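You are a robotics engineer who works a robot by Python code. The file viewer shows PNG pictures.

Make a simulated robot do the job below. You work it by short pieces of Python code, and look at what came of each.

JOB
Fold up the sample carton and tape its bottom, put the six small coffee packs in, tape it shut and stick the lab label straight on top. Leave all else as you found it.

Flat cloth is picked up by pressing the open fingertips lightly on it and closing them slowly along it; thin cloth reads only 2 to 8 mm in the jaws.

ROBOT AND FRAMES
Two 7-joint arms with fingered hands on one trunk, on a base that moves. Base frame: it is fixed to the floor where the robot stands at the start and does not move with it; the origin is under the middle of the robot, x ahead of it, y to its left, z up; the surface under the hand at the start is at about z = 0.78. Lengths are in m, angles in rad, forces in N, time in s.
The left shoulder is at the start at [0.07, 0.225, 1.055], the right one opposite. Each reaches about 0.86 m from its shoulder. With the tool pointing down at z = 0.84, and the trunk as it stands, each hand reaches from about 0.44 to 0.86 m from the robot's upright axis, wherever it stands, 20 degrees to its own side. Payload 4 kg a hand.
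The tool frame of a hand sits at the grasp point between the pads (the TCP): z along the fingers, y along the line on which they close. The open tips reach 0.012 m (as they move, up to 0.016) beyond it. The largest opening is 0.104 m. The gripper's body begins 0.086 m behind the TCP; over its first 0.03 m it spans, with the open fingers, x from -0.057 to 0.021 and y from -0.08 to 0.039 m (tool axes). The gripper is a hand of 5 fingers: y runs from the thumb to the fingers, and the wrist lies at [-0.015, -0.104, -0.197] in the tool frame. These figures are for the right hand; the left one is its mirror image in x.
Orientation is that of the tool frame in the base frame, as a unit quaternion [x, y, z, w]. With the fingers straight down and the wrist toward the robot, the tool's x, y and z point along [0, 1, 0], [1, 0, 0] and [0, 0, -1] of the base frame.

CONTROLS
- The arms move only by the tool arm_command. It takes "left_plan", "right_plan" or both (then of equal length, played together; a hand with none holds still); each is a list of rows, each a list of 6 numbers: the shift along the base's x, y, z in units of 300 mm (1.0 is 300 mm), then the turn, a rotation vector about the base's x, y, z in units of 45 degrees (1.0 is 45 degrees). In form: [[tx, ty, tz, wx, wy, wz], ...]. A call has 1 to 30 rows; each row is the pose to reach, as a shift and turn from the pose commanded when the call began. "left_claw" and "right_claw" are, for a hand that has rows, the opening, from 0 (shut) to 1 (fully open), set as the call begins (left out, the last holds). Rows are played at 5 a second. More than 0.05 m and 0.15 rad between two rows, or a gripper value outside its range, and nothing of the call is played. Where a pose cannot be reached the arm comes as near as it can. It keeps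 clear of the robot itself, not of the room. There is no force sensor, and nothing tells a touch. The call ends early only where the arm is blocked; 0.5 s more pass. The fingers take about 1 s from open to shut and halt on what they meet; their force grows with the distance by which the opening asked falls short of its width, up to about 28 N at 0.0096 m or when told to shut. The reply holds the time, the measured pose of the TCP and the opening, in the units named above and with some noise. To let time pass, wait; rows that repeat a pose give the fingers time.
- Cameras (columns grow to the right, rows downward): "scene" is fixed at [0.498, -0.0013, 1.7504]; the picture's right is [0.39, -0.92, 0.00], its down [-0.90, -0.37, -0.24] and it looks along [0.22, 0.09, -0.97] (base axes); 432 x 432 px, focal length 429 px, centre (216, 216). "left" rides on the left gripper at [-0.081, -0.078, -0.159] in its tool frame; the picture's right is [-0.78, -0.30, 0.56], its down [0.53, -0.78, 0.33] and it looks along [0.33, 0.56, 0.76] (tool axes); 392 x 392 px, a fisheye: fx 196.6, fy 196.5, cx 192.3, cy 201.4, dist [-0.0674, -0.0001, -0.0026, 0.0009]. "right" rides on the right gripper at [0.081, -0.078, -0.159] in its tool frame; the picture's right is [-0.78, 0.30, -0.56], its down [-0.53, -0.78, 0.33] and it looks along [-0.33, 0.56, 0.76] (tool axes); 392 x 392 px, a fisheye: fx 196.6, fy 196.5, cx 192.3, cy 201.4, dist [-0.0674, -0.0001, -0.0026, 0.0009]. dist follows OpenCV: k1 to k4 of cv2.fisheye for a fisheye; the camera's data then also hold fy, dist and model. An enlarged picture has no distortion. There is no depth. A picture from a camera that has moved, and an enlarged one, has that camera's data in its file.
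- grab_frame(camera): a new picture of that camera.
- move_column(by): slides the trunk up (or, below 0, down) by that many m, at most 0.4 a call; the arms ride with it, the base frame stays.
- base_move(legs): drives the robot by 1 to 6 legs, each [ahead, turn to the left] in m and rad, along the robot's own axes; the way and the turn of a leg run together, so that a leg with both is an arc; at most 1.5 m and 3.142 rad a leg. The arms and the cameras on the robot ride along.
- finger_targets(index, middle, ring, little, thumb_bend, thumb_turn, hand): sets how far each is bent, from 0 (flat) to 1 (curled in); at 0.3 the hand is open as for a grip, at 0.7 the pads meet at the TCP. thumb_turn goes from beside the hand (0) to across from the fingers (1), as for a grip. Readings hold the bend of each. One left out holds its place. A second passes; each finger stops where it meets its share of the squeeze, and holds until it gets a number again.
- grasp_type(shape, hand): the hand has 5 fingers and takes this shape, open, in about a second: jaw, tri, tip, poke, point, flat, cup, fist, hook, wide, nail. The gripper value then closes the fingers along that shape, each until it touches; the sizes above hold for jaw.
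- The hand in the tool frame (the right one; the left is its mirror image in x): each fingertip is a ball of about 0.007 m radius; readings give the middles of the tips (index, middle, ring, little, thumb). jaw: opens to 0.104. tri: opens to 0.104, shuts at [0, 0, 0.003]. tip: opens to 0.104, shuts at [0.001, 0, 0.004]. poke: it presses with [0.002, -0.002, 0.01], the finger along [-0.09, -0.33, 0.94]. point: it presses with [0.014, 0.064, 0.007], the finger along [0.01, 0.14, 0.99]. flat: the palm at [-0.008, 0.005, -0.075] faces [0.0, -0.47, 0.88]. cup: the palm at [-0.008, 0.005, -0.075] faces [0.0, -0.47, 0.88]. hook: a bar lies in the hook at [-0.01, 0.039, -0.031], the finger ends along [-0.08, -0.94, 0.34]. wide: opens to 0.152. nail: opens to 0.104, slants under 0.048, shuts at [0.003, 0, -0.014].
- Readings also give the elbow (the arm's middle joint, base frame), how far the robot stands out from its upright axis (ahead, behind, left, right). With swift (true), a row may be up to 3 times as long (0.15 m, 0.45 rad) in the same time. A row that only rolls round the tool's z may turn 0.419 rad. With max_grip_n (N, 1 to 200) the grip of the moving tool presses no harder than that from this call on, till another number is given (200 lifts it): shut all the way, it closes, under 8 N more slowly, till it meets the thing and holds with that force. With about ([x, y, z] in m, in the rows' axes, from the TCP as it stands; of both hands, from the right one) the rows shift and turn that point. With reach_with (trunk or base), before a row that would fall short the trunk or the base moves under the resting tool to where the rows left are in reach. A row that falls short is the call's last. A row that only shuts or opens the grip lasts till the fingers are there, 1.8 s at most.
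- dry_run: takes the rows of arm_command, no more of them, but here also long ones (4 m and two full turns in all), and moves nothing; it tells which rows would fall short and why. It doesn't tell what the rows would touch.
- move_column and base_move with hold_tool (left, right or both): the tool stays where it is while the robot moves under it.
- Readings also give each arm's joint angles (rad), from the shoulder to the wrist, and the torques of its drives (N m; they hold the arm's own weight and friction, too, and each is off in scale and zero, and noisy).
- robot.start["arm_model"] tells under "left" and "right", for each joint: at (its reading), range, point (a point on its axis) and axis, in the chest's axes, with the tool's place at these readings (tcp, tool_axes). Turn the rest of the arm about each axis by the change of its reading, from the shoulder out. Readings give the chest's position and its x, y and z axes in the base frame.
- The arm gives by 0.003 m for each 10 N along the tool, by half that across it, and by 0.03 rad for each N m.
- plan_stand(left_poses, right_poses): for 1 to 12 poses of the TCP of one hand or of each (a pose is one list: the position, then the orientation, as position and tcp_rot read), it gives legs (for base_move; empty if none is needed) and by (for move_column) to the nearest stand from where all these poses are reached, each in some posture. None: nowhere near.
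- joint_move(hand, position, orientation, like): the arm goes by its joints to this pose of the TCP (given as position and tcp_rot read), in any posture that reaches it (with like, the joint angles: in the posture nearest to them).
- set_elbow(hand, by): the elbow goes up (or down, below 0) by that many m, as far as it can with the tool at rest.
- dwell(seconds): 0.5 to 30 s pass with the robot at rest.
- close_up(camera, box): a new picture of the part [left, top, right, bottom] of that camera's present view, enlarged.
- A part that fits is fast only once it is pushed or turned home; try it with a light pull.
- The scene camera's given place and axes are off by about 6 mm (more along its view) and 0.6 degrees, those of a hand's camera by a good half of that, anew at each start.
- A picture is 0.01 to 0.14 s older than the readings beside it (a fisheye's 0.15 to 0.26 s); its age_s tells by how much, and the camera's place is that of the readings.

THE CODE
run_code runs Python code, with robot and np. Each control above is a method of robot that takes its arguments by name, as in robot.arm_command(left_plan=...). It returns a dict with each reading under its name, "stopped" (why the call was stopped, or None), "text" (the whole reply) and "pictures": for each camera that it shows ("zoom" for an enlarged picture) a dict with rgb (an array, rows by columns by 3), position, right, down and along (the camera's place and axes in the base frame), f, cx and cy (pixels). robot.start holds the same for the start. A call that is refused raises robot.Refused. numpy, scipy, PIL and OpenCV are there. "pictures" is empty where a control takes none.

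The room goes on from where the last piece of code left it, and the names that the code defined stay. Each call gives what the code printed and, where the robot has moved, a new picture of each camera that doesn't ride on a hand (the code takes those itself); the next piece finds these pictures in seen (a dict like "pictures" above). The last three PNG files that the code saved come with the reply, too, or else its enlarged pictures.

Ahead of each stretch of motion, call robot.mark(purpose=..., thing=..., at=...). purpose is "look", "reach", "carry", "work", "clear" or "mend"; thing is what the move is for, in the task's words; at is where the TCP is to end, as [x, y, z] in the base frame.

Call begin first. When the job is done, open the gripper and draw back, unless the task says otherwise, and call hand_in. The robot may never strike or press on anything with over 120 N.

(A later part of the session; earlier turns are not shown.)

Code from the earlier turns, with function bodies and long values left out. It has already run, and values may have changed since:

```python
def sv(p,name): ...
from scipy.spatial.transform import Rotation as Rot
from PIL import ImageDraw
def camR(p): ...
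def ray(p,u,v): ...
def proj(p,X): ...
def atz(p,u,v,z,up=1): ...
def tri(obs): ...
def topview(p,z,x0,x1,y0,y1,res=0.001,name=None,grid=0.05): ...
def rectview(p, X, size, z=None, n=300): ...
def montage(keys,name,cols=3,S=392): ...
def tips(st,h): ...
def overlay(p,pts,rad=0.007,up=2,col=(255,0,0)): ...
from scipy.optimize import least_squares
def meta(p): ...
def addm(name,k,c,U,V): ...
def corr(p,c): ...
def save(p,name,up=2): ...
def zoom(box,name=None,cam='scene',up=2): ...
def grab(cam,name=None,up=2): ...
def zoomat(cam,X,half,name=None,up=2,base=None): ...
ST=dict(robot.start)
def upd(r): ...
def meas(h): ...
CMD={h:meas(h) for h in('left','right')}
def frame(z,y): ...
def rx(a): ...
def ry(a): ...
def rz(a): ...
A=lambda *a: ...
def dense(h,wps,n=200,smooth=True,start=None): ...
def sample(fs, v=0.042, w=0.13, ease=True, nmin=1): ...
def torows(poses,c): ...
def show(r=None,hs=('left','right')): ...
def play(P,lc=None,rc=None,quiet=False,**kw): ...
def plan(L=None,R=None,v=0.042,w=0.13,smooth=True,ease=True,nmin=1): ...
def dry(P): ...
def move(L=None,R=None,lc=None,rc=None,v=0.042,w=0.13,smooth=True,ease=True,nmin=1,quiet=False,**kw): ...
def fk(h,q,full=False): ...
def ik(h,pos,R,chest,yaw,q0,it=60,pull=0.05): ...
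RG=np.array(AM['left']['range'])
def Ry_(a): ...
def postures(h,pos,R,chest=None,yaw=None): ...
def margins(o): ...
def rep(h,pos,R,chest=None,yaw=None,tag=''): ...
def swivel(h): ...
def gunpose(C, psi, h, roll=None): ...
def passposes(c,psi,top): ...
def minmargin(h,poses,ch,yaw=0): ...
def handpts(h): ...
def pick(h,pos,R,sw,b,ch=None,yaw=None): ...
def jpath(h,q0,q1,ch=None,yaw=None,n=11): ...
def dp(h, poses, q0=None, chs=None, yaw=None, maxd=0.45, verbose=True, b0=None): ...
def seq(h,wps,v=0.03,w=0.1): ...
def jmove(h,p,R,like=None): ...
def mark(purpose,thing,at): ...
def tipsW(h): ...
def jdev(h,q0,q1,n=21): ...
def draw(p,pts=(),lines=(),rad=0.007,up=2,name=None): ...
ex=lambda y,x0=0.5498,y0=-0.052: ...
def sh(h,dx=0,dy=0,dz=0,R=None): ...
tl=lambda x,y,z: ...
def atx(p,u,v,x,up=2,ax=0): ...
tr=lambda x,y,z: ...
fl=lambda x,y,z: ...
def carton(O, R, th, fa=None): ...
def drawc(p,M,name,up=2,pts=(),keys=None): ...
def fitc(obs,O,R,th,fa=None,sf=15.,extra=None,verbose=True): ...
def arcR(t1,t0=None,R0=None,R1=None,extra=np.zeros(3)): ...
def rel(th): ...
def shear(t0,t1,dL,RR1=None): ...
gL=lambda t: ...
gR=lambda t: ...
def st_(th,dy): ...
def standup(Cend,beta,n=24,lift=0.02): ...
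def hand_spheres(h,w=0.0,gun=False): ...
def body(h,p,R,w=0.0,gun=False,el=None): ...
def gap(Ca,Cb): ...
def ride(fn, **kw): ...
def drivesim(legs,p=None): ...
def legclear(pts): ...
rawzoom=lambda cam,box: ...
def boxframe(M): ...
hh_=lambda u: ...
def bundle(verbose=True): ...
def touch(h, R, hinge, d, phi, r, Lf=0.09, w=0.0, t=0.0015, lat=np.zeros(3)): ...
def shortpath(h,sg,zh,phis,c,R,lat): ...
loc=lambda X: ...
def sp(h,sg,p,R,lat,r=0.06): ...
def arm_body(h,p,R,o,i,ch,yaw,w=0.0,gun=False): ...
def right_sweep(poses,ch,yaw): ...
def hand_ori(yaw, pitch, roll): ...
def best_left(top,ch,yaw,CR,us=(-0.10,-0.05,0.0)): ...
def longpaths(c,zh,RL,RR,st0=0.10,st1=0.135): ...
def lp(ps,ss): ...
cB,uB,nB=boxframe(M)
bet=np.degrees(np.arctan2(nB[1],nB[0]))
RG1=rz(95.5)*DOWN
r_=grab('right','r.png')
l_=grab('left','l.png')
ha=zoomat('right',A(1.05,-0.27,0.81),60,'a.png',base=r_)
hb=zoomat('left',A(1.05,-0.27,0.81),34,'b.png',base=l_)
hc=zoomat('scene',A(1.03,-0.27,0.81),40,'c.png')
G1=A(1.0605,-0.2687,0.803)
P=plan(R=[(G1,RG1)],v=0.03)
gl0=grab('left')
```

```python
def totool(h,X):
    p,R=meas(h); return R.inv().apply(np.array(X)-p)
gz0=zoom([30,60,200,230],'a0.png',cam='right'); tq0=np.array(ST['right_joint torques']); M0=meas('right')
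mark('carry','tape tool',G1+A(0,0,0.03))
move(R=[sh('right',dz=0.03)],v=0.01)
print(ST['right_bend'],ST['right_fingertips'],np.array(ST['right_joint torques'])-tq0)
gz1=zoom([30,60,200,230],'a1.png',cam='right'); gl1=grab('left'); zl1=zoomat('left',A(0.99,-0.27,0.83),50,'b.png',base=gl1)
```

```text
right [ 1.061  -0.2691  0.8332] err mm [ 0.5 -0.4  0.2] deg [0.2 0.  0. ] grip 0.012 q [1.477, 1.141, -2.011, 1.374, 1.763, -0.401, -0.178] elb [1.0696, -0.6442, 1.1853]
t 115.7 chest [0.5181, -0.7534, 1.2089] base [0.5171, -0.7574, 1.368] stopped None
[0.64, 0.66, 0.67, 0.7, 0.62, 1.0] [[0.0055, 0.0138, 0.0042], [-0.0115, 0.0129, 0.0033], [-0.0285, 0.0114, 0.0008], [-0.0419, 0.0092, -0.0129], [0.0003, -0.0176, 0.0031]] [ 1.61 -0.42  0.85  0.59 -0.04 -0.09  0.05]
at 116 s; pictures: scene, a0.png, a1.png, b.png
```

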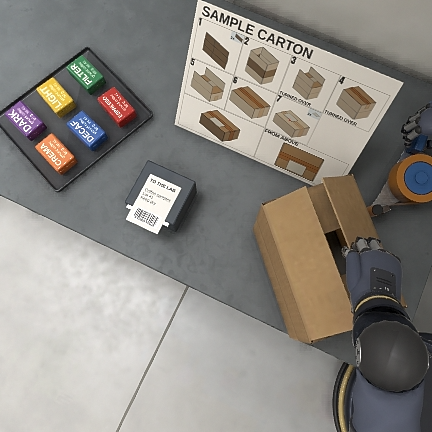

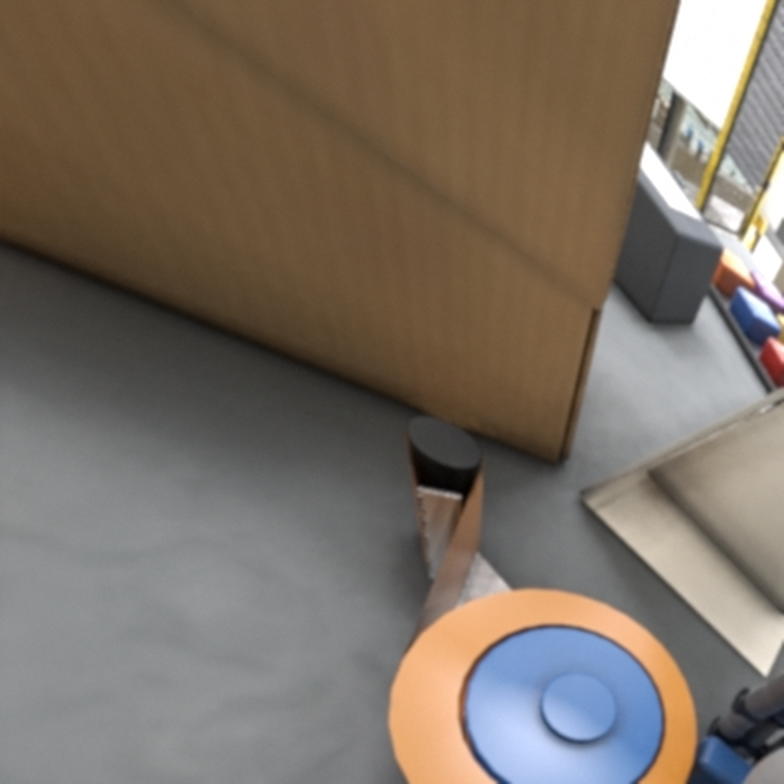

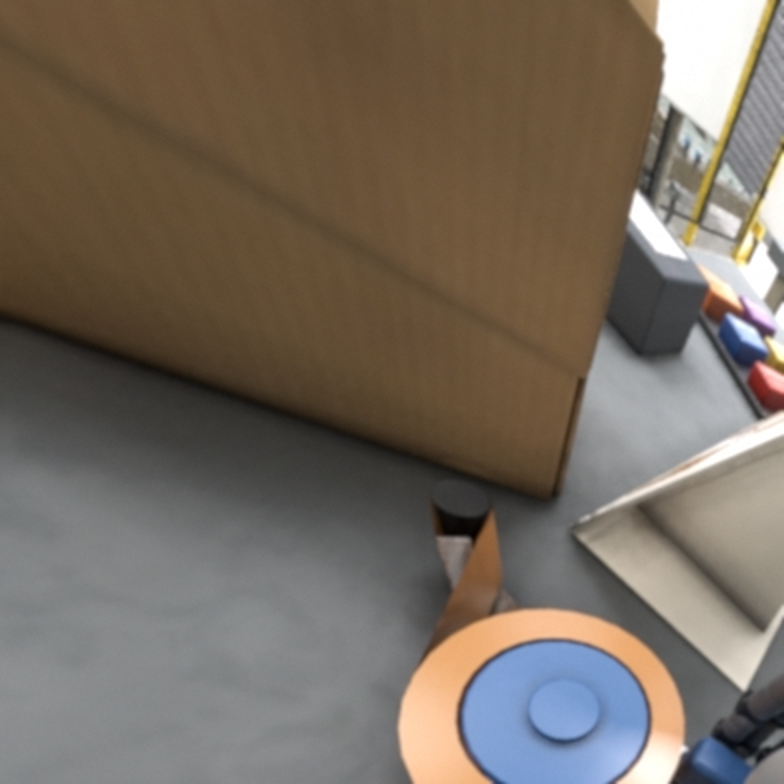

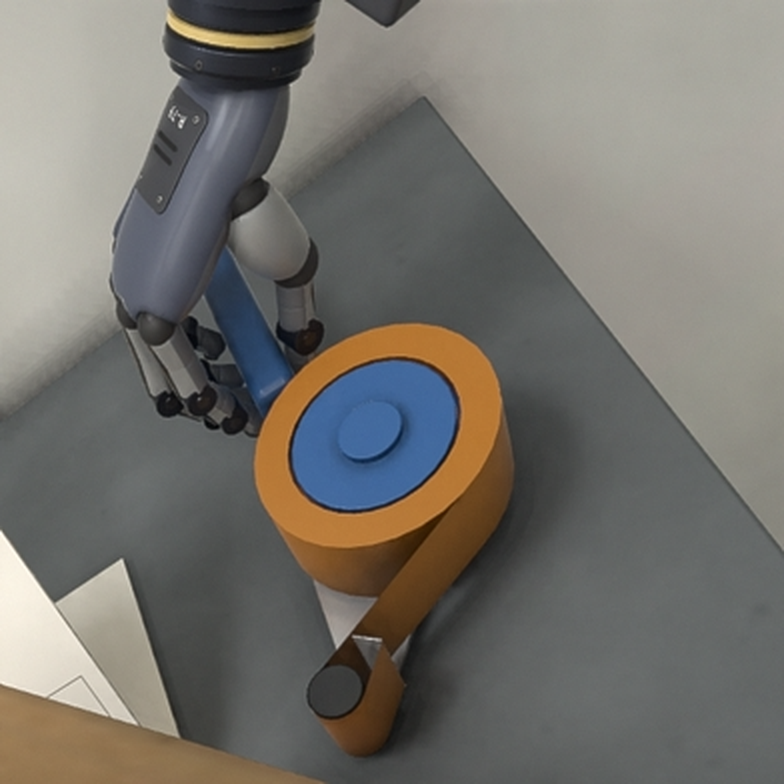

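```python
zs1=zoomat('scene',A(0.97,-0.27,0.82),55,'c.png')
print('roller',tri([(gz1,461,497,2),(zl1,334,691,2)]),'hub',tri([(gz1,564,709,2),(zl1,370,428,2)]))
g1=grab('right','r.png')
zz=zoom([140,150,290,300],'a.png',cam='right')
```

```text
roller (array([ 0.8763, -0.2326,  0.8373]), [0.0009, 0.0009]) hub (array([ 0.9776, -0.298 ,  0.854 ]), [0.0001, 0.0001])
at 116 s; pictures: c.png, r.png, a.png
```

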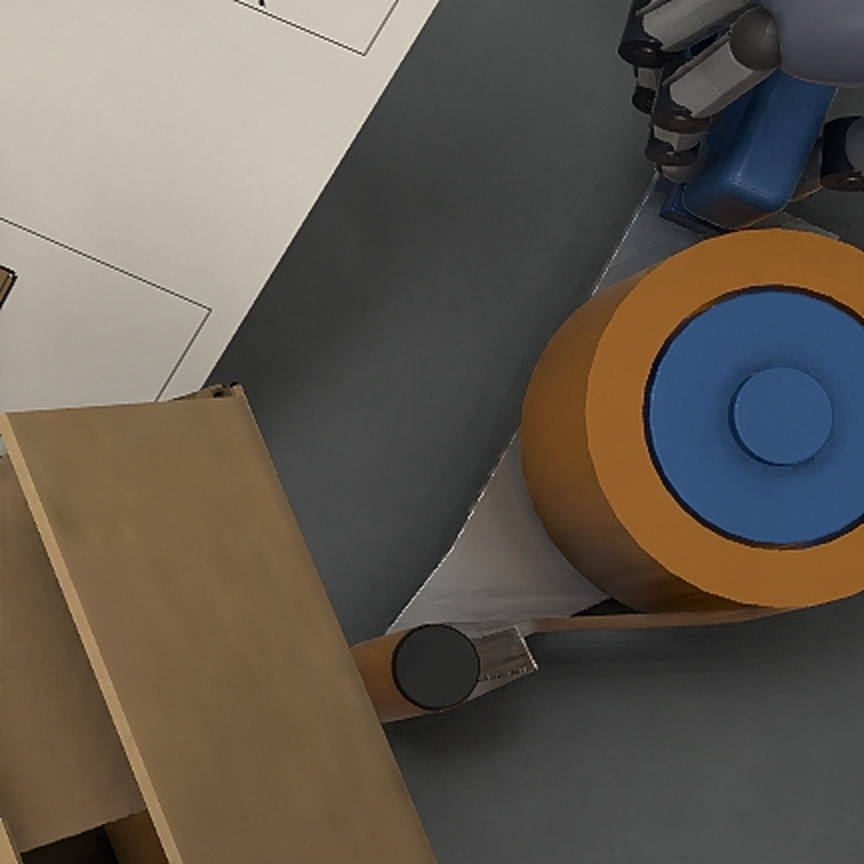

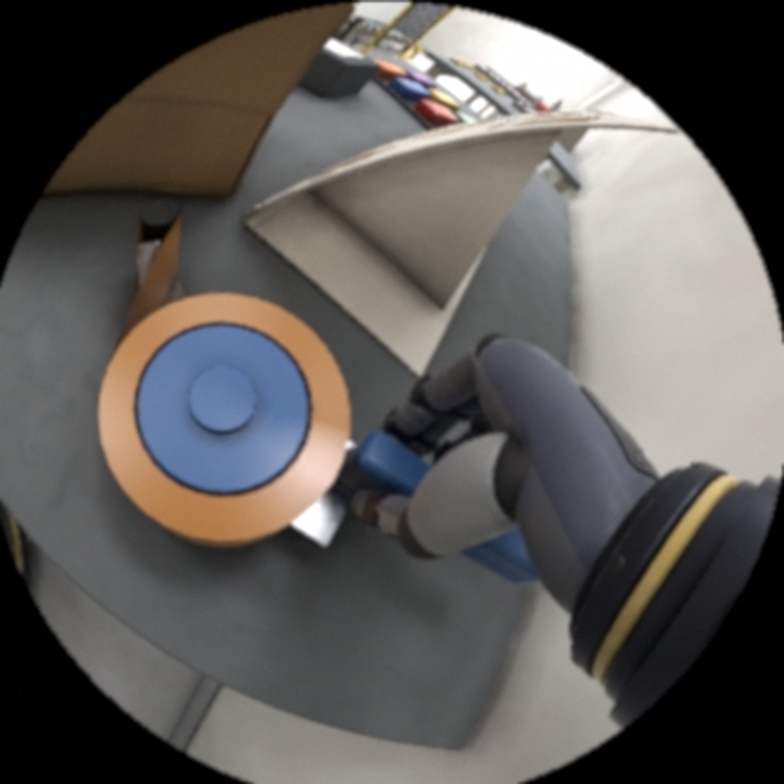

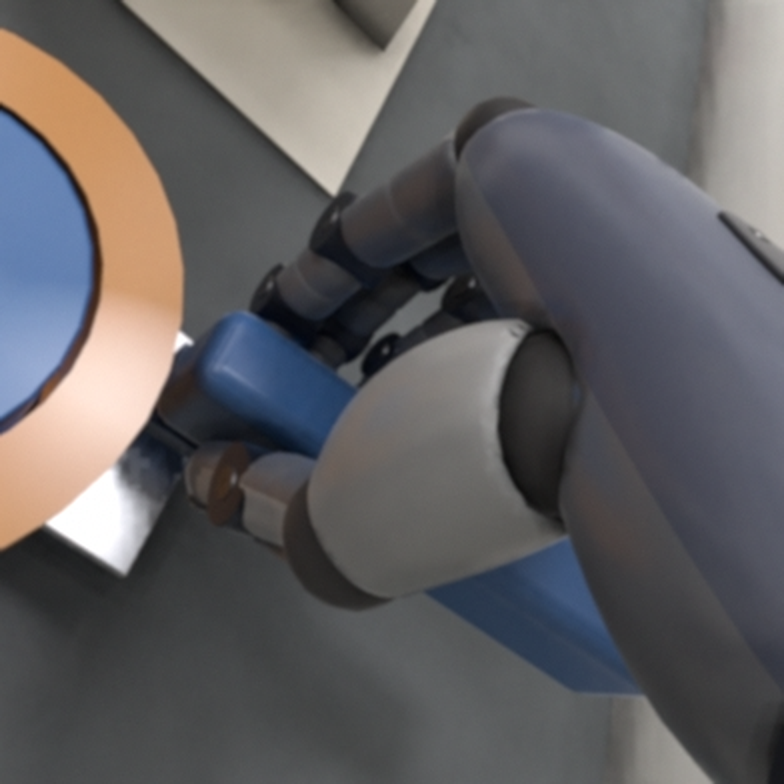

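```python
ch=np.array(ST['chest position']); yawB=ST['robot x, y, heading'][2]
def tilted(pose,al):
    # pose of the untilted grasp -> TCP pose when the tool has pivoted by al about the pinch line
    p,R=pose; return p,R*ry(al)
print(ry(40).inv().apply([1,0,0]))
for al in (0,20,30,40,50):
    PP=[tilted(q,al) for q in passposes(cB,bet+180,0.976)]
    b,out=dp('right',seq('right',PP,v=0.04,w=0.12),chs=ch,yaw=yawB,verbose=False)
    print(al,round(b,2),None if out is None else [(round(out[k][0]),out[k][1].round(1)) for k in (0,len(out)//2,-1)])
for al in (40,):
  for dz in (-0.1,0,0.1):
    for psi in (bet+160,bet+180,bet+200):
        PP=[tilted(q,al) for q in passposes(cB,psi,0.976)]
        b,out=dp('right',seq('right',PP,v=0.04,w=0.12),chs=ch+A(0,0,dz),yaw=yawB,verbose=False); print(al,dz,round(psi),round(b,2))
```

```text
[0.766  0.     0.6428]
0 0.28 [(48, array([ 1.3,  0.4, -0.8,  0.5, -0.9,  1.6, -0.1])), (40, array([ 0.9,  0.4, -0.6,  2. , -1.6,  1.2,  0.7])), (36, array([ 0.7,  0.4, -0.6,  2.1, -1.8,  1.1,  0.8]))]
20 0.27 [(44, array([ 1.4,  0.4, -0.7,  0.6, -1.2,  1.6,  0.3])), (44, array([ 1. ,  0.4, -0.7,  2. , -1.8,  1.4,  1.2])), (32, array([ 0.8,  0.2, -0.6,  2.1, -2. ,  1.5,  1.2]))]
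30 0.31 [(56, array([ 1.5,  0.3, -0.9,  0.6, -1.2,  1.5,  0.4])), (52, array([ 1.2,  0.4, -0.8,  2. , -1.8,  1.5,  1.4])), (40, array([ 1. ,  0.2, -0.7,  2.1, -2. ,  1.5,  1.4]))]
40 0.39 [(60, array([ 1.6,  0.3, -1. ,  0.4, -1.2,  1.6,  0.5])), (60, array([ 1.4,  0.3, -0.9,  1.9, -1.8,  1.5,  1.5])), (52, array([ 1.2,  0.3, -0.9,  2. , -1.9,  1.5,  1.7]))]
50 -9 None
40 -0.1 110 0.32
40 -0.1 130 -9
40 -0.1 150 -9
40 0 110 0.32
40 0 130 0.39
40 0 150 -9
40 0.1 110 0.32
40 0.1 130 0.39
40 0.1 150 -9
at 116 s; pictures: none, as the robot has not moved
```

```python
print(RG)
for al in (0,40):
    for k,q in enumerate(passposes(cB,bet+180,0.976)):
        p,R=tilted(q,al); rep('right',p,R,tag='al%d k%d %s'%(al,k,p.round(2)))
    PP=[tilted(q,al) for q in passposes(cB,bet+180,0.976)]
    dp('right',seq('right',PP,v=0.04,w=0.12),chs=ch,yaw=yawB,b0=0)
rep('right',*CMD['right'],tag='now')
```

```text
[[-1.1519  2.9671]
 [-0.4014  2.5656]
 [-2.5656  2.5656]
 [ 0.0349  2.5133]
 [-2.8623  2.8623]
 [-2.0071  2.0071]
 [-3.002   3.002 ]]
al0 k0 [ 0.79 -0.06  1.12] r D0.63  | q6- sw 72..140(36) best 132 m0.23 [ 1.6  0.4 -2.3  0.5 -2.6 -1.5  2.7] | q6+ sw -40..140(184) best 48 m0.44 [ 1.3  0.4 -0.8  0.5 -0.9  1.6 -0.1]
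al0 k1 [ 0.77 -0.08  1.17] r D0.60  | q6- sw 119..136(20) best 128 m0.19 [ 1.9  0.5 -2.3  0.9 -2.7 -1.3  2.7] | q6+ sw -28..136(168) best 100 m0.76 [ 1.7  0.6 -1.8  0.9 -0.   1.2 -0.3]
al0 k2 [ 0.64 -0.19  1.16] r D0.45  | q6- sw -16..132(116) best 28 m0.37 [ 0.9  0.3 -0.4  1.7  1.6 -1.4 -2.6] | q6+ sw -16..132(152) best 44 m0.80 [ 1.   0.5 -0.6  1.7 -1.4  1.2  0.5]
al0 k3 [ 0.51 -0.3   1.14] r D0.33  | q6- sw -8..148(160) best 12 m0.33 [ 0.6 -0.  -0.4  2.2  1.  -1.6 -2.5] | q6+ sw -8..148(156) best 12 m0.33 [ 0.6 -0.  -0.4  2.2 -2.1  1.6  0.7]
al0 k4 [ 0.49 -0.32  1.07] r D0.32  | q6- sw 0..152(156) best 8 m0.28 [ 0.4 -0.1 -0.5  2.2  0.8 -1.6 -2.7] | q6+ sw 0..152(128) best 8 m0.28 [ 0.4 -0.1 -0.5  2.2 -2.4  1.6  0.5]
al0 k5 [ 0.54 -0.28  1.11] r D0.36  | q6- sw -16..140(152) best 12 m0.44 [ 0.5  0.  -0.4  2.1  1.2 -1.5 -2.5] | q6+ sw -16..140(160) best 12 m0.44 [ 0.5  0.  -0.4  2.1 -1.9  1.5  0.7]
right margin 0.16
   0 128 [ 1.64  0.37 -2.26  0.47 -2.65 -1.49  2.71]
   2 128 [ 1.91  0.5  -2.34  0.96 -2.67 -1.23  2.62]
   5 128 [ 2.14  0.59 -2.41  1.57 -2.62 -0.78  2.4 ]
   8 128 [ 2.24  0.56 -2.36  1.97 -2.39 -0.37  2.1 ]
   10 116 [ 2.07  0.57 -2.06  2.16 -1.9   0.05  1.51]
   13 100 [ 1.64  0.55 -1.85  2.22 -2.51  0.37  1.8 ]
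   16 116 [ 1.95  0.6  -2.15  2.08 -2.15 -0.21  1.81]
al40 k0 [ 0.79 -0.06  1.12] r D0.63  | q6- sw -40..108(152) best 48 m0.35 [ 1.5  0.2 -0.8  0.4  1.7 -1.7 -2.7] | q6+ sw -28..140(172) best 59 m0.40 [ 1.6  0.3 -1.   0.4 -1.2  1.6  0.5]
al40 k1 [ 0.77 -0.08  1.17] r D0.61  | q6- sw 0..112(116) best 72 m0.52 [ 1.7  0.4 -1.2  0.8  2.1 -1.5 -2.5] | q6+ sw 0..140(144) best 104 m0.68 [ 1.9  0.4 -1.8  0.8 -0.5  1.3  0.5]
al40 k2 [ 0.64 -0.19  1.16] r D0.46  | q6- sw 20..132(116) best 84 m0.85 [ 1.7  0.6 -1.4  1.7  1.8 -1.1 -1.9] | q6+ sw 20..144(128) best 84 m0.85 [ 1.7  0.6 -1.4  1.7 -1.3  1.1  1.3]
al40 k3 [ 0.51 -0.3   1.14] r D0.37  | q6- sw 40..172(132) best 72 m0.46 [ 1.5  0.2 -1.1  2.1  1.2 -1.5 -1.3] | q6+ sw 40..176(140) best 72 m0.46 [ 1.5  0.2 -1.1  2.1 -1.9  1.5  1.8]
al40 k4 [ 0.49 -0.32  1.07] r D0.34  | q6- sw 36..172(140) best 68 m0.38 [ 1.3  0.1 -1.3  2.1  0.9 -1.6 -1.3] | q6+ sw 36..164(132) best 68 m0.38 [ 1.3  0.1 -1.3  2.1 -2.3  1.6  1.9]
al40 k5 [ 0.54 -0.28  1.11] r D0.38  | q6- sw 20..152(128) best 56 m0.53 [ 1.2  0.3 -0.9  2.   1.3 -1.4 -1.5] | q6+ sw 20..160(144) best 56 m0.53 [ 1.2  0.3 -0.9  2.  -1.8  1.4  1.7]
right margin 0.35
   0 48 [ 1.54  0.24 -0.82  0.44  1.73 -1.65 -2.65]
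   2 48 [ 1.48  0.35 -0.79  0.9   1.67 -1.62 -2.36]
   5 48 [ 1.3   0.38 -0.73  1.53  1.48 -1.58 -1.97]
   8 52 [ 1.27  0.28 -0.82  1.89  1.28 -1.61 -1.64]
   10 60 [ 1.33  0.17 -0.98  2.04  1.15 -1.64 -1.42]
   13 64 [ 1.23  0.13 -1.2   2.13  0.92 -1.59 -1.31]
   16 52 [ 1.16  0.26 -0.89  1.99  1.26 -1.49 -1.49]
now r D0.52  | q6- sw -40..128(172) best 76 m1.15 [ 0.6  1.  -0.7  1.4  1.3 -0.8 -0.2] | q6+ sw -8..128(108) best 20 m0.43 [ 0.4  0.5  0.2  1.4 -2.4  1.3  2.6]
at 116 s; pictures: none, as the robot has not moved
```

```python
HP=A(0.866,-0.232,0.782); p0=CMD['right'][0].copy()
ax=RG1.apply([0,1,0])
def arcp(d): return HP+Rot.from_rotvec(-ax*np.radians(d)).apply(p0-HP)
print(arcp(12),arcp(26))
mark('mend','tape tool (pivot the handle into the palm)',arcp(26))
P=plan(R=[(arcp(d),RG1) for d in (9,18,26)],v=0.012); dry(P); play(P)
print(ST['right_bend'],ST['right_fingertips'],ST['right_grip_width'])
gl2=grab('left'); zl2=zoomat('left',A(0.98,-0.26,0.90),62,'b.png',base=gl2)
g2=grab('right','r.png'); zs2=zoomat('scene',A(0.98,-0.26,0.9),50,'c.png')
```

```text
[ 1.0458 -0.2701  0.8714] [ 1.0191 -0.2727  0.9112]
9 rows: every row is in reach
right fingertips at the last pose, as now bent (base frame): [[1.013, -0.26, 0.908], [1.03, -0.26, 0.909], [1.047, -0.26, 0.912], [1.061, -0.261, 0.925], [1.022, -0.291, 0.909]]
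right [ 1.022  -0.2718  0.9121] err mm [2.9 0.9 0.9] deg [-0.1  0.2  0. ] grip 0.0102 q [1.672, 1.218, -2.012, 1.606, 1.518, -0.579, 0.124] elb [1.0751, -0.6665, 1.2189]
t 117.9 chest [0.5183, -0.7531, 1.2114] base [0.5171, -0.7574, 1.368] stopped None
[0.64, 0.66, 0.67, 0.69, 0.63, 1.0] [[0.0071, 0.0145, 0.004], [-0.0109, 0.0128, 0.004], [-0.0285, 0.0114, 0.0008], [-0.0432, 0.0101, -0.0118], [0.0001, -0.018, 0.003]] 0.0102
at 118 s; pictures: scene, b.png, r.png, c.png
```

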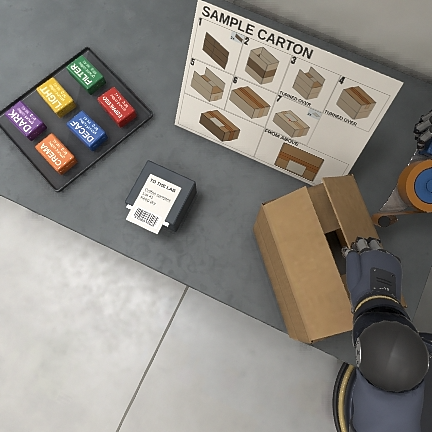

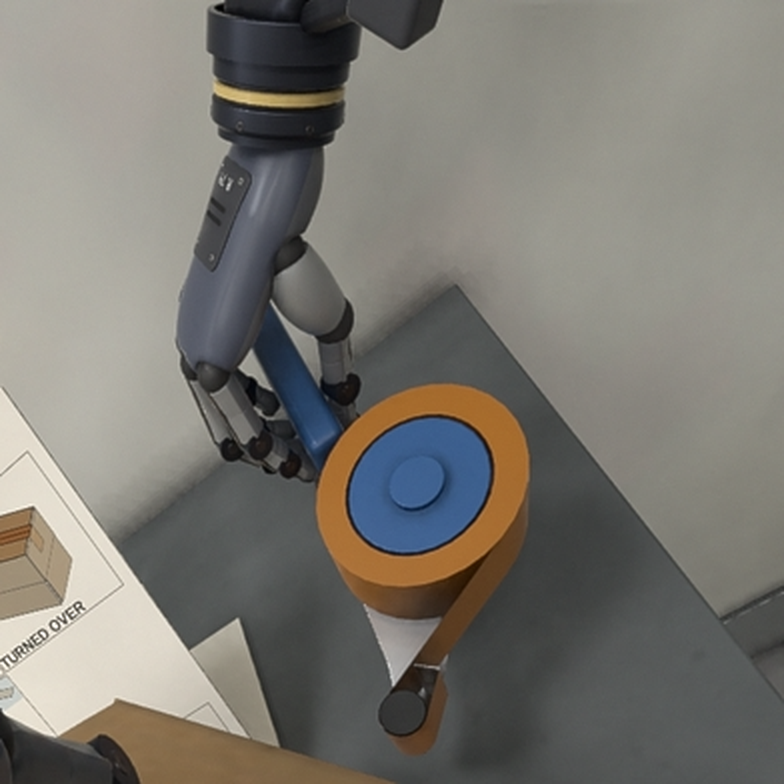

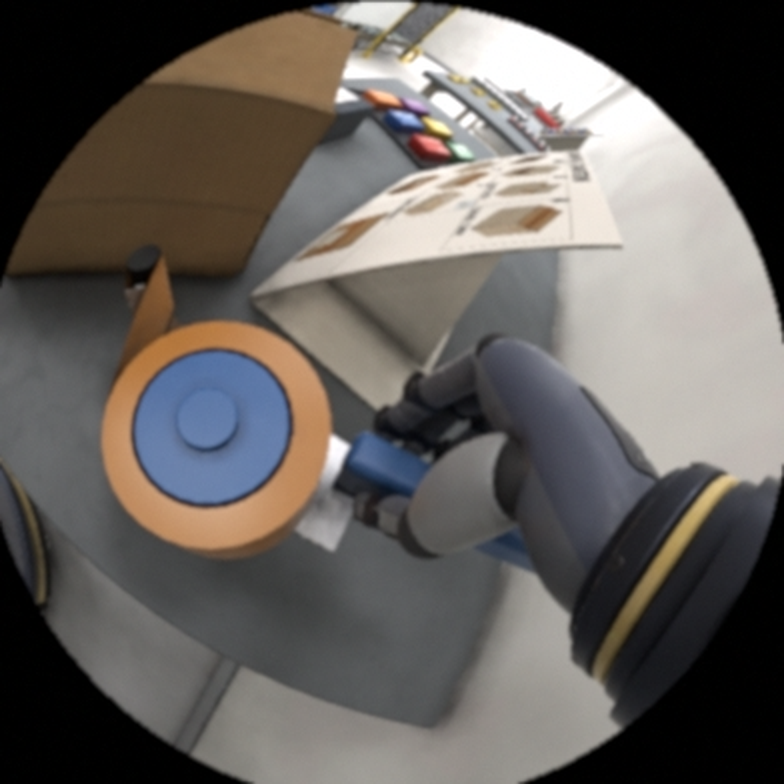

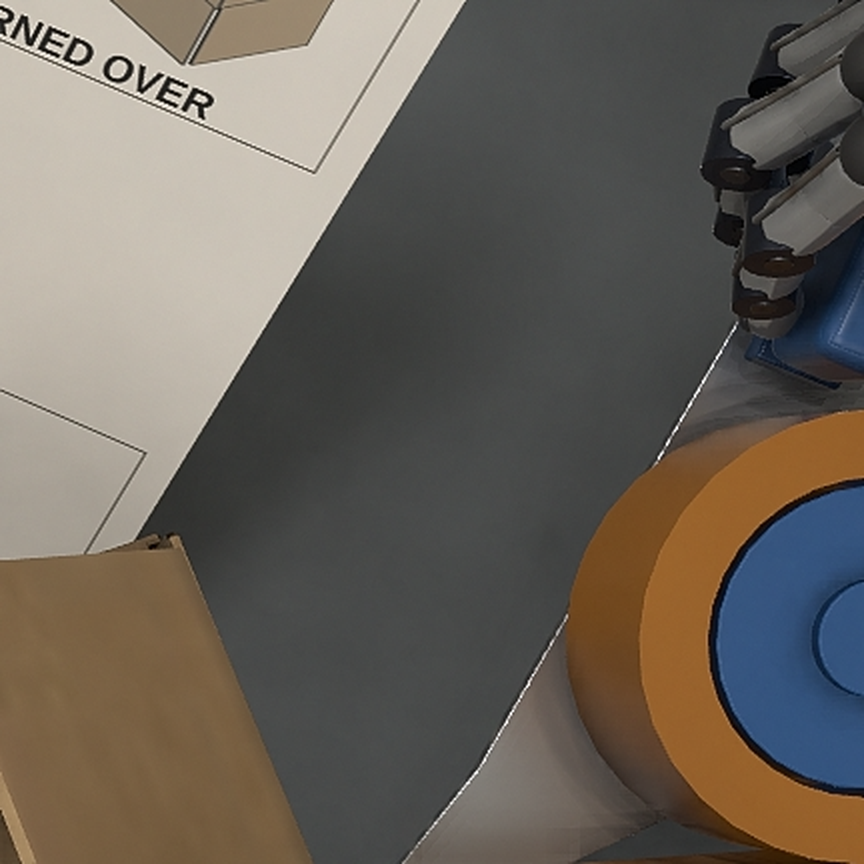

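```python
gz2=zoom([30,90,200,260],'a.png',cam='right')
zl2b=zoomat('left',A(0.93,-0.26,0.89),40,'b.png',base=gl2)
zh2=zoom([150,160,290,300],'c.png',cam='right')
print('roller',tri([(g2,144,262,2),(zl2,402,712,2)]),'hub',tri([(g2,207,418,2),(zl2,417,481,2)]))
```

```text
roller (array([ 0.8393, -0.2443,  0.8816]), [0.0004, 0.0004]) hub (array([ 0.9367, -0.3049,  0.9169]), [0.0005, 0.0005])
at 118 s; pictures: a.png, b.png, c.png
```

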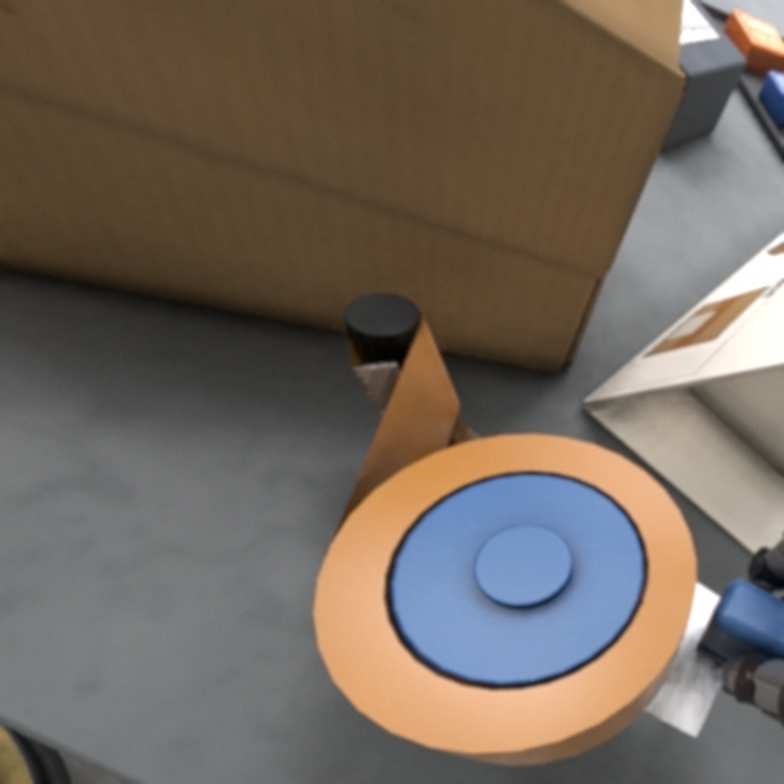

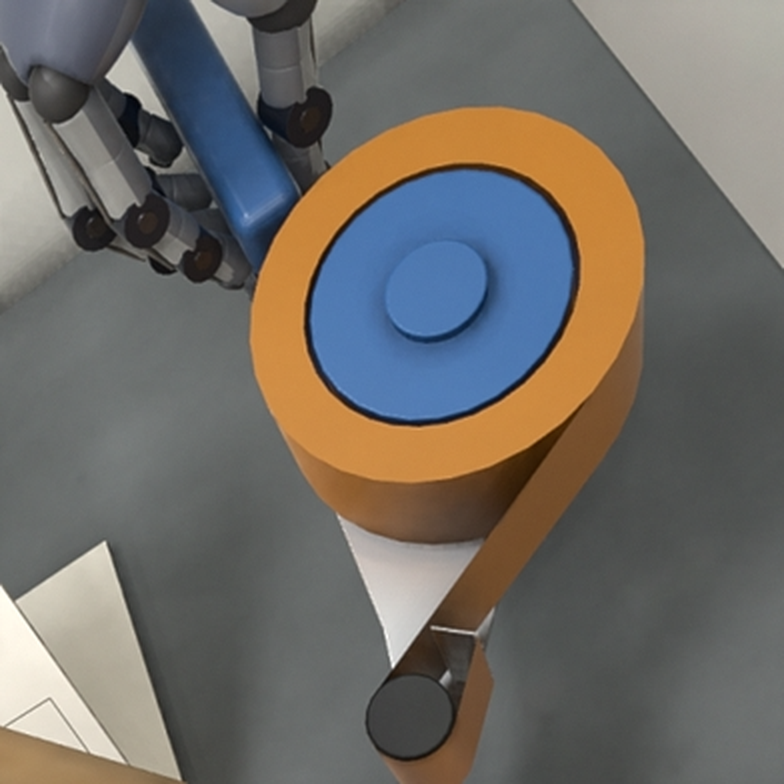

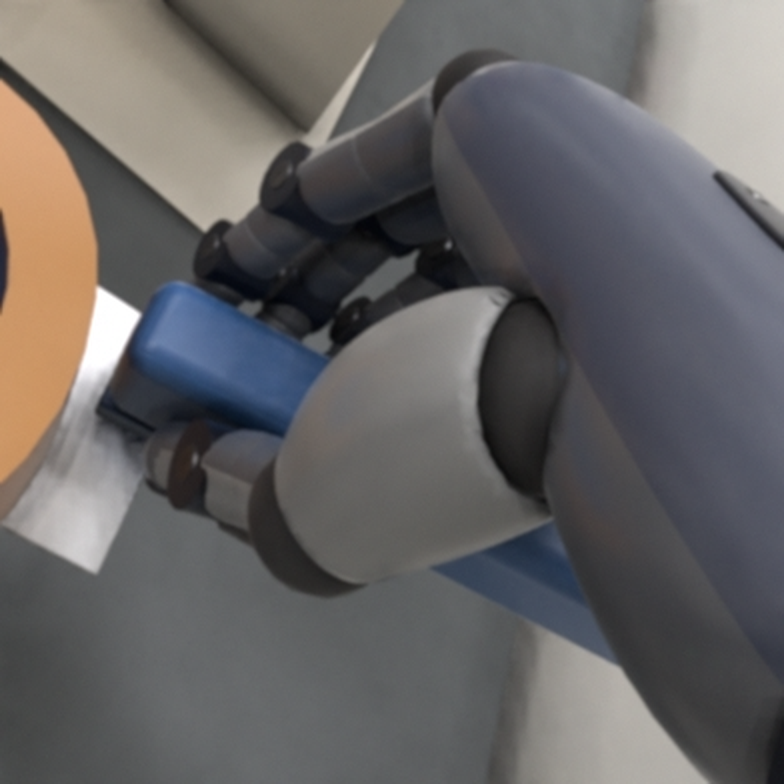

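```python
GO=A(1.0605,-0.2687,0.809); GR=RG1   # gun frame at home
GW=dict(roll=(0.8751,-0.2543,0.8345),hub=(0.9858,-0.3034,0.8367),hn=(1.0451,-0.2698,0.8216),hf=(1.174,-0.259,0.822),bt=(0.8892,-0.2786,0.8336),bb=(0.8967,-0.2684,0.8338),btb=(0.8895,-0.2788,0.7837),pc=(1.0616,-0.3092,0.783),pc2=(1.0543,-0.2525,0.783))
GM={k:GR.inv().apply(np.array(v)-GO) for k,v in GW.items()}
for k,v in GM.items(): print(k,v.round(4))
def fitg(obs,x0=None,verbose=True):
    p,R=meas('right')
    def T(x): return p+R.apply(x[:3]),R*Rot.from_rotvec(x[3:])
    def res(x):
        o_,R_=T(x); r=[]
        for pic,u,v,k in obs:
            o,d=ray(pic,(u+.5)/2-.5,(v+.5)/2-.5); w=o_+R_.apply(GM[k])-o; r+=list((w-d*(w@d))/0.001)
        r+=list(x[:3]/0.02)+list(x[3:]/1.)
        return np.array(r)
    s=least_squares(res,np.zeros(6) if x0 is None else x0,loss='soft_l1',x_scale=[.01]*3+[.1]*3)
    x=s.x; r=res(x); Rg=Rot.from_rotvec(x[3:])
    if verbose:
        print('gun in tool: origin',x[:3].round(4),'euler YZX',Rg.as_euler('YZX',degrees=True).round(1),'res',[round(float(np.linalg.norm(r[3*i:3*i+3])),1) for i in range(len(obs))])
        print('tips in gun frame',Rg.inv().apply(np.array(ST['right_fingertips'])-x[:3]).round(4).tolist())
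    return x[:3],Rg
def gunlines():
    L=[]; a=np.linspace(0,2*np.pi,25)
    for c,r,zs in((GM['roll'],0.012,(-0.025,0.025)),(GM['hub'],0.054,(-0.025,0.025))):
        for z in zs: L.append(np.stack([c[0]+r*np.cos(a),c[1]+r*np.sin(a),np.full(25,z)],1))
    for y in(-0.0105,0.0105):
        L.append(np.array([[0.018,y,-0.014],[-0.116,y,-0.014],[-0.116,y,0.015],[0.018,y,0.015],[0.018,y,-0.014]]))
    L.append(np.array([GM['bb'],GM['bt'],GM['btb']])); return L
def drawg(pic,g,name,pose=None):
    p,R=pose or meas('right'); im=overlay(pic,(),0.007,2); d=ImageDraw.Draw(im)
    for Lr in gunlines():
        W=p+R.apply(g[0]+g[1].apply(Lr)); S=np.vstack([W[i]+np.linspace(0,1,5)[:,None]*(W[i+1]-W[i]) for i in range(len(W)-1)])
        d.line([tuple(x) for x in (proj(pic,S)+.5)*2-.5],fill=(0,255,255),width=1)
    im.save(name)
GT=fitg([(gz2,383,316,'roll'),(gz2,524,564,'hub'),(zl2b,411,716,'roll'),(zl2b,437,288,'hub'),(zh2,160,322,'hn'),(zl2b,265,214,'hn'),(zh2,97,574,'pc'),(gz2,697,736,'pc'),(zl2b,476,632,'bt'),(zl2b,432,627,'bb')])
drawg(zh2,GT,'a.png'); drawg(zl2b,GT,'b.png')
```

```text
roll [ 0.1832  0.0321 -0.0255]
hub [ 0.0777 -0.0274 -0.0277]
hn [ 0.0154  0.0004 -0.0126]
hf [-0.1139 -0.0012 -0.013 ]
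bt [ 0.1715  0.0066 -0.0246]
bb [ 0.163   0.016  -0.0248]
btb [0.1712 0.0063 0.0253]
pc [ 0.0028 -0.0404  0.026 ]
pc2 [0.0046 0.0167 0.026 ]
gun in tool: origin [ 0.0033 -0.0037 -0.0059] euler YZX [-19.7   5.7  -2.9] res [0.5, 0.5, 0.3, 0.7, 0.4, 0.2, 0.2, 0.4, 0.7, 0.2]
tips in gun frame [[0.0088, 0.017, 0.0089], [-0.0083, 0.0167, 0.015], [-0.026, 0.0169, 0.018], [-0.0441, 0.0178, 0.0111], [-0.0014, -0.0147, 0.0088]]
at 118 s; pictures: a.png, b.png
```

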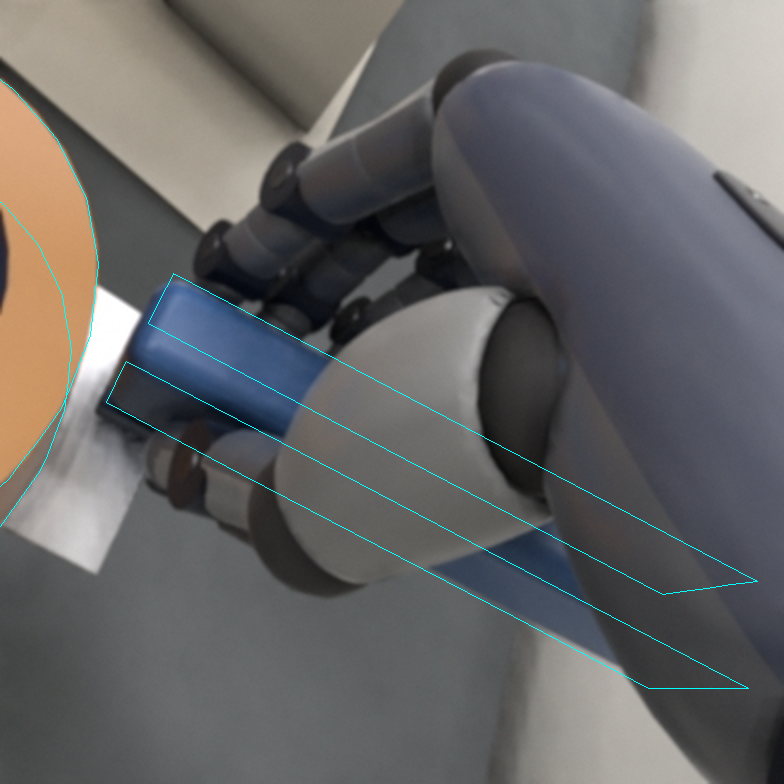

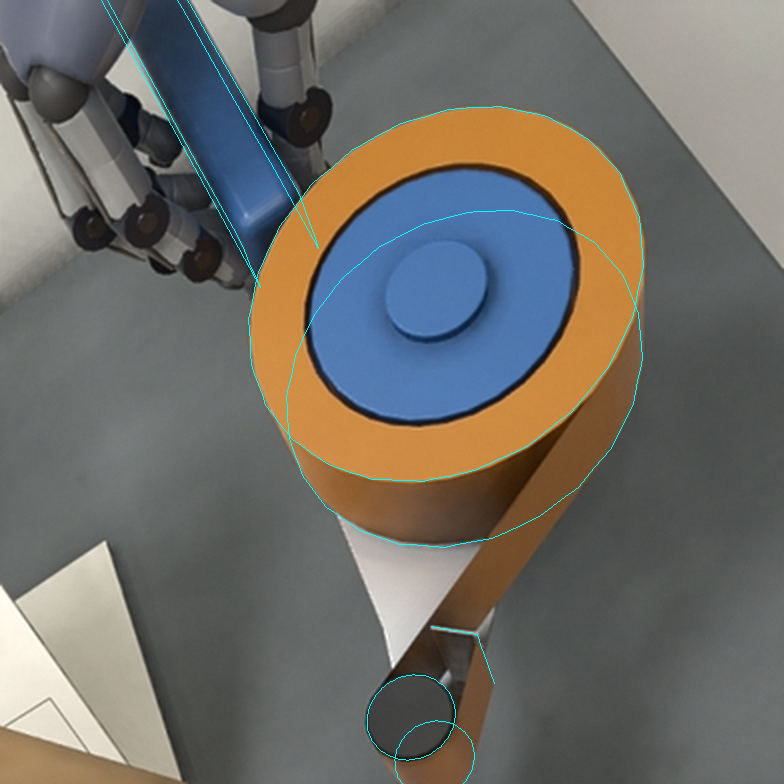

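```python
W1=(A(1.0,-0.275,1.035),rz(15)*RG1*ry(-27))
def gunW(k,pose=None,g=None):
    p,R=pose or CMD['right']; g=g or GT; return p+R.apply(g[0]+g[1].apply(GM[k] if isinstance(k,str) else k))
P=plan(R=[(A(1.012,-0.274,0.985),rz(5)*RG1*ry(-9)),W1],v=0.025,w=0.08); dry(P)
print([gunW(A(0.195,0.032,0.025),q).round(3) for q in P['right']])
mark('mend','tape tool (firmer grip on the handle)',W1[0])
play(P)
print(ST['right_bend'],ST['right_fingertips'],ST['right_grip_width'])
g3=grab('right','r.png'); gl3=grab('left'); zl3=zoomat('left',A(0.97,-0.27,1.03),66,'b.png',base=gl3)
```

```text
9 rows: every row is in reach
right fingertips at the last pose, as now bent (base frame): [[0.991, -0.265, 1.029], [1.007, -0.26, 1.037], [1.021, -0.257, 1.049], [1.028, -0.255, 1.066], [1.009, -0.292, 1.033]]
[array([ 0.841, -0.243,  0.841]), array([ 0.842, -0.248,  0.857]), array([ 0.844, -0.253,  0.873]), array([ 0.848, -0.258,  0.881]), array([ 0.852, -0.262,  0.885]), array([ 0.858, -0.265,  0.888]), array([ 0.864, -0.268,  0.888]), array([ 0.869, -0.27 ,  0.886]), array([ 0.871, -0.271,  0.884])]
right [ 1.0003 -0.2748  1.0354] err mm [0.3 0.2 0.4] deg [0.1 0.3 0. ] grip 0.0097 q [1.962, 1.274, -1.991, 1.941, 1.112, -0.888, 0.134] elb [1.0756, -0.6892, 1.2443]
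t 120.3 chest [0.5177, -0.7529, 1.2081] base [0.5171, -0.7574, 1.368] stopped None
[0.63, 0.65, 0.71, 0.7, 0.63, 0.99] [[0.0011, 0.0159, 0.0039], [-0.0117, 0.0121, 0.0051], [-0.0279, 0.0064, -0.0019], [-0.0425, 0.0081, -0.0126], [0.0037, -0.0154, 0.0019]] 0.0097
at 120 s; pictures: scene, r.png, b.png
```

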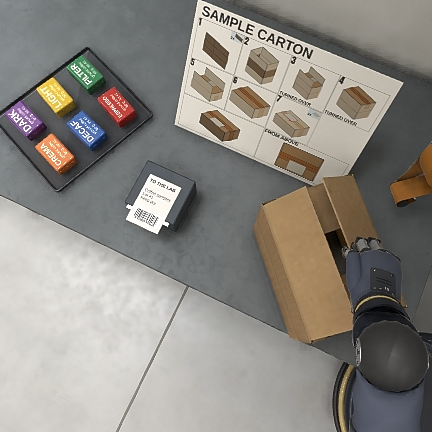

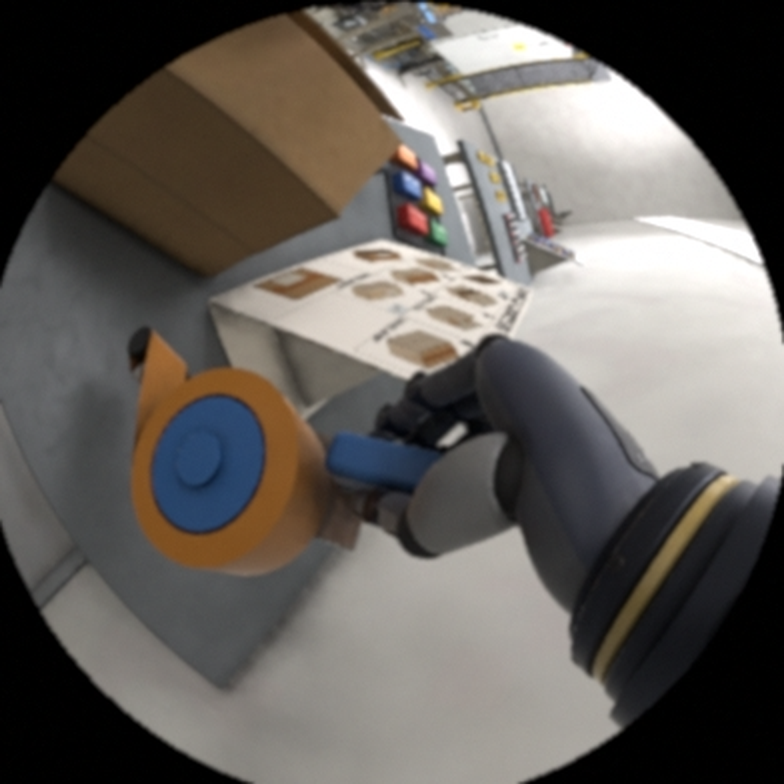

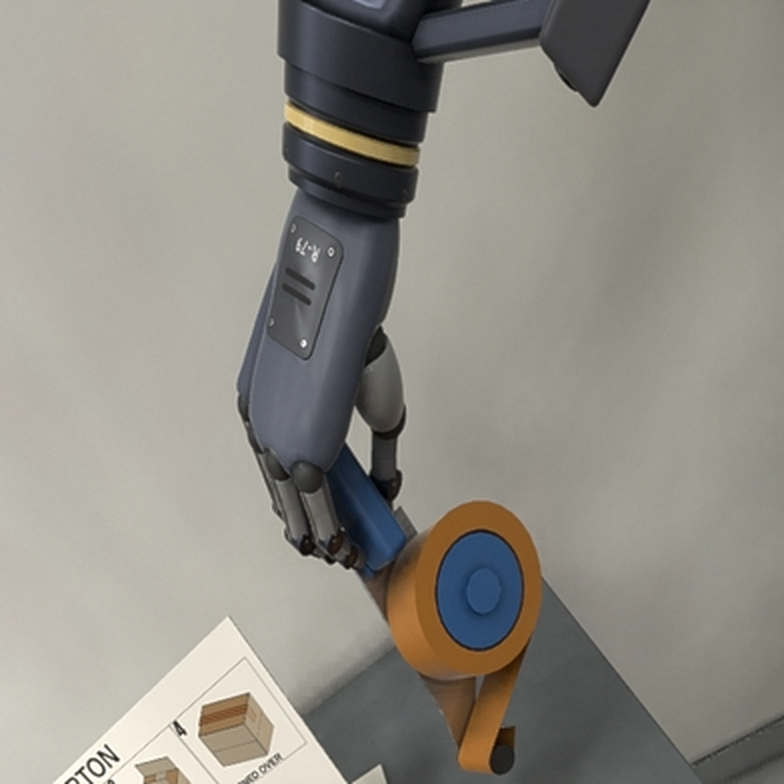

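```python
gz3=zoom([45,140,215,310],'a.png',cam='right')
zl3b=zoomat('left',A(0.965,-0.28,0.955),44,'b.png',base=gl3)
GT=fitg([(g3,140,342,'roll'),(g3,197,458,'hub'),(zl3,502,758,'roll'),(zl3,484,590,'hub'),(g3,340,452,'hn'),(zl3,392,548,'hn'),(g3,352,548,'pc')],np.concatenate([GT[0],GT[1].as_rotvec()]))
drawg(gz3,GT,'c.png')
```

```text
gun in tool: origin [ 0.0065 -0.0018 -0.0032] euler YZX [-41.5   1.1  -8.3] res [1.1, 1.8, 3.5, 0.6, 0.8, 2.2, 2.2]
tips in gun frame [[0.001, 0.0163, 0.0113], [-0.0078, 0.0113, 0.0201], [-0.0247, 0.0052, 0.0248], [-0.0427, 0.007, 0.0267], [0.0011, -0.0142, 0.0036]]
at 120 s; pictures: a.png, b.png, c.png
```

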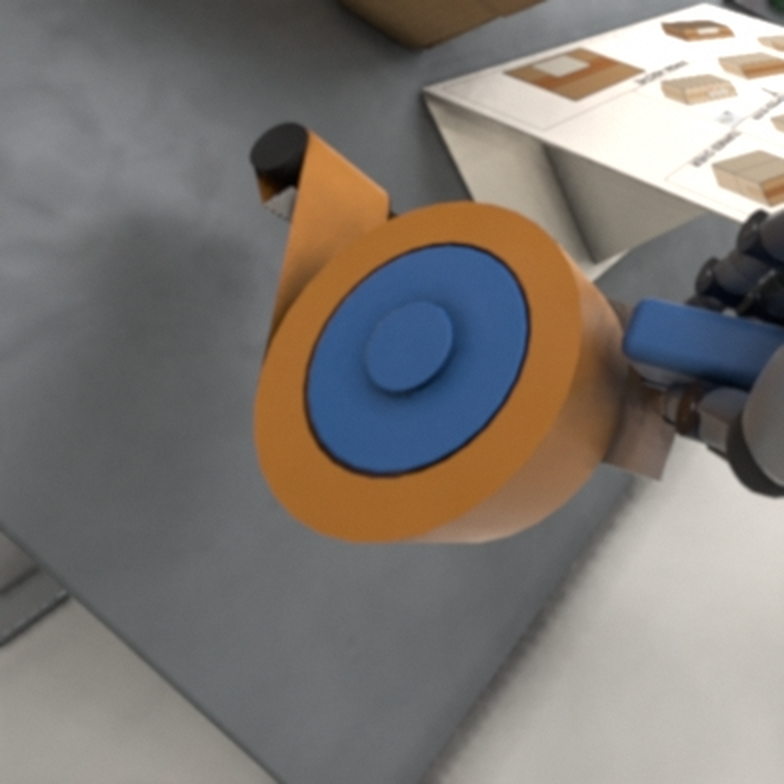

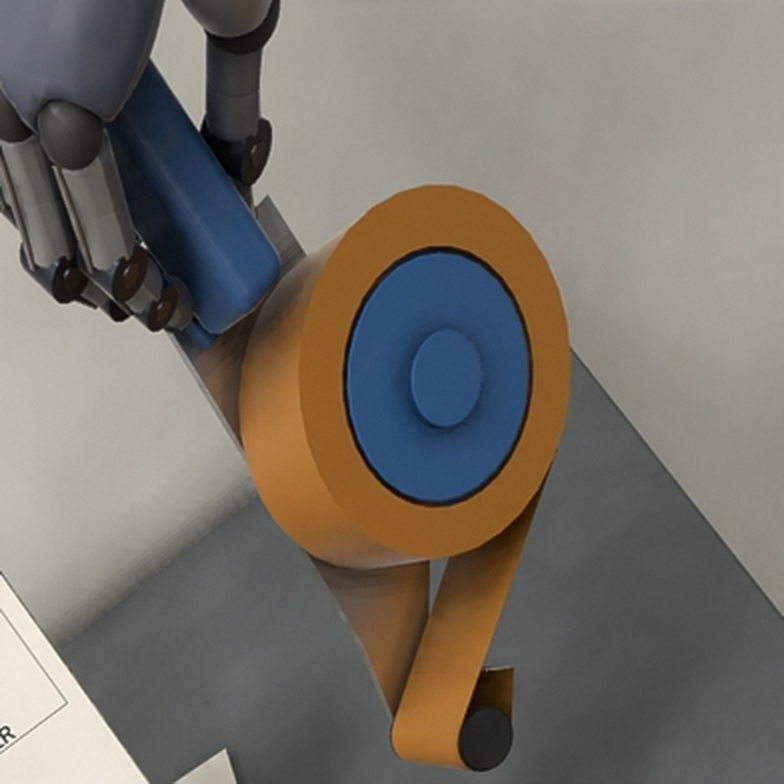

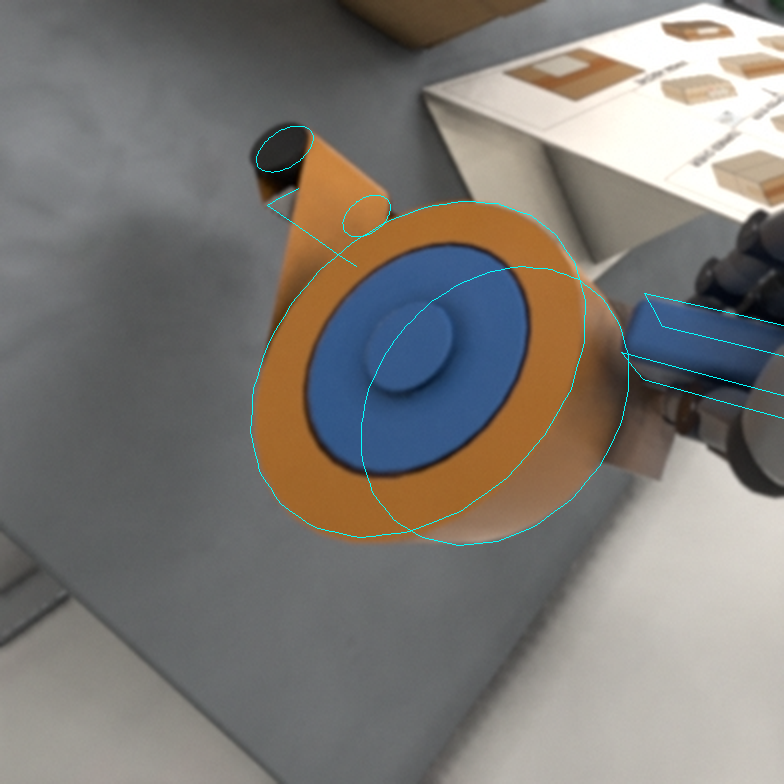

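```python
r=upd(robot.finger_targets(ring=1.0,little=1.0,hand='right'))
print(r['text'][:300]); print(ST['right_bend'],ST['right_fingertips'],ST['right_grip_width'])
g4=grab('right'); gz4=zoom([45,140,215,310],'a.png',cam='right'); gl4=grab('left'); zl4=zoomat('left',A(0.965,-0.28,0.975),50,'b.png',base=gl4)
```

```text
time: 121.3
left_position: [0.6577, -0.1917, 1.0623]
left_tcp_rot: [0.674, 0.739, 0.001, -0.001]
left_grip_width: 0.0673
left_shape: jaw
left_bend: [0.44, 0.44, 0.44, 0.46, 0.44, 1.0]
left_fingertips: [[-0.0066, 0.0401, 0.0042], [0.0116, 0.0417, 0.0043], [0.0275, 0.041, 0.0004], [0.0417, 0.04, -0.01
[0.63, 0.69, 0.76, 0.78, 0.63, 0.97] [[0.0072, 0.0148, 0.0053], [-0.0115, 0.0101, 0.0028], [-0.0254, -0.008, -0.0106], [-0.0381, -0.009, -0.0229], [0.0068, -0.016, 0.0029]] 0.0156
at 121 s; pictures: scene, a.png, b.png
```

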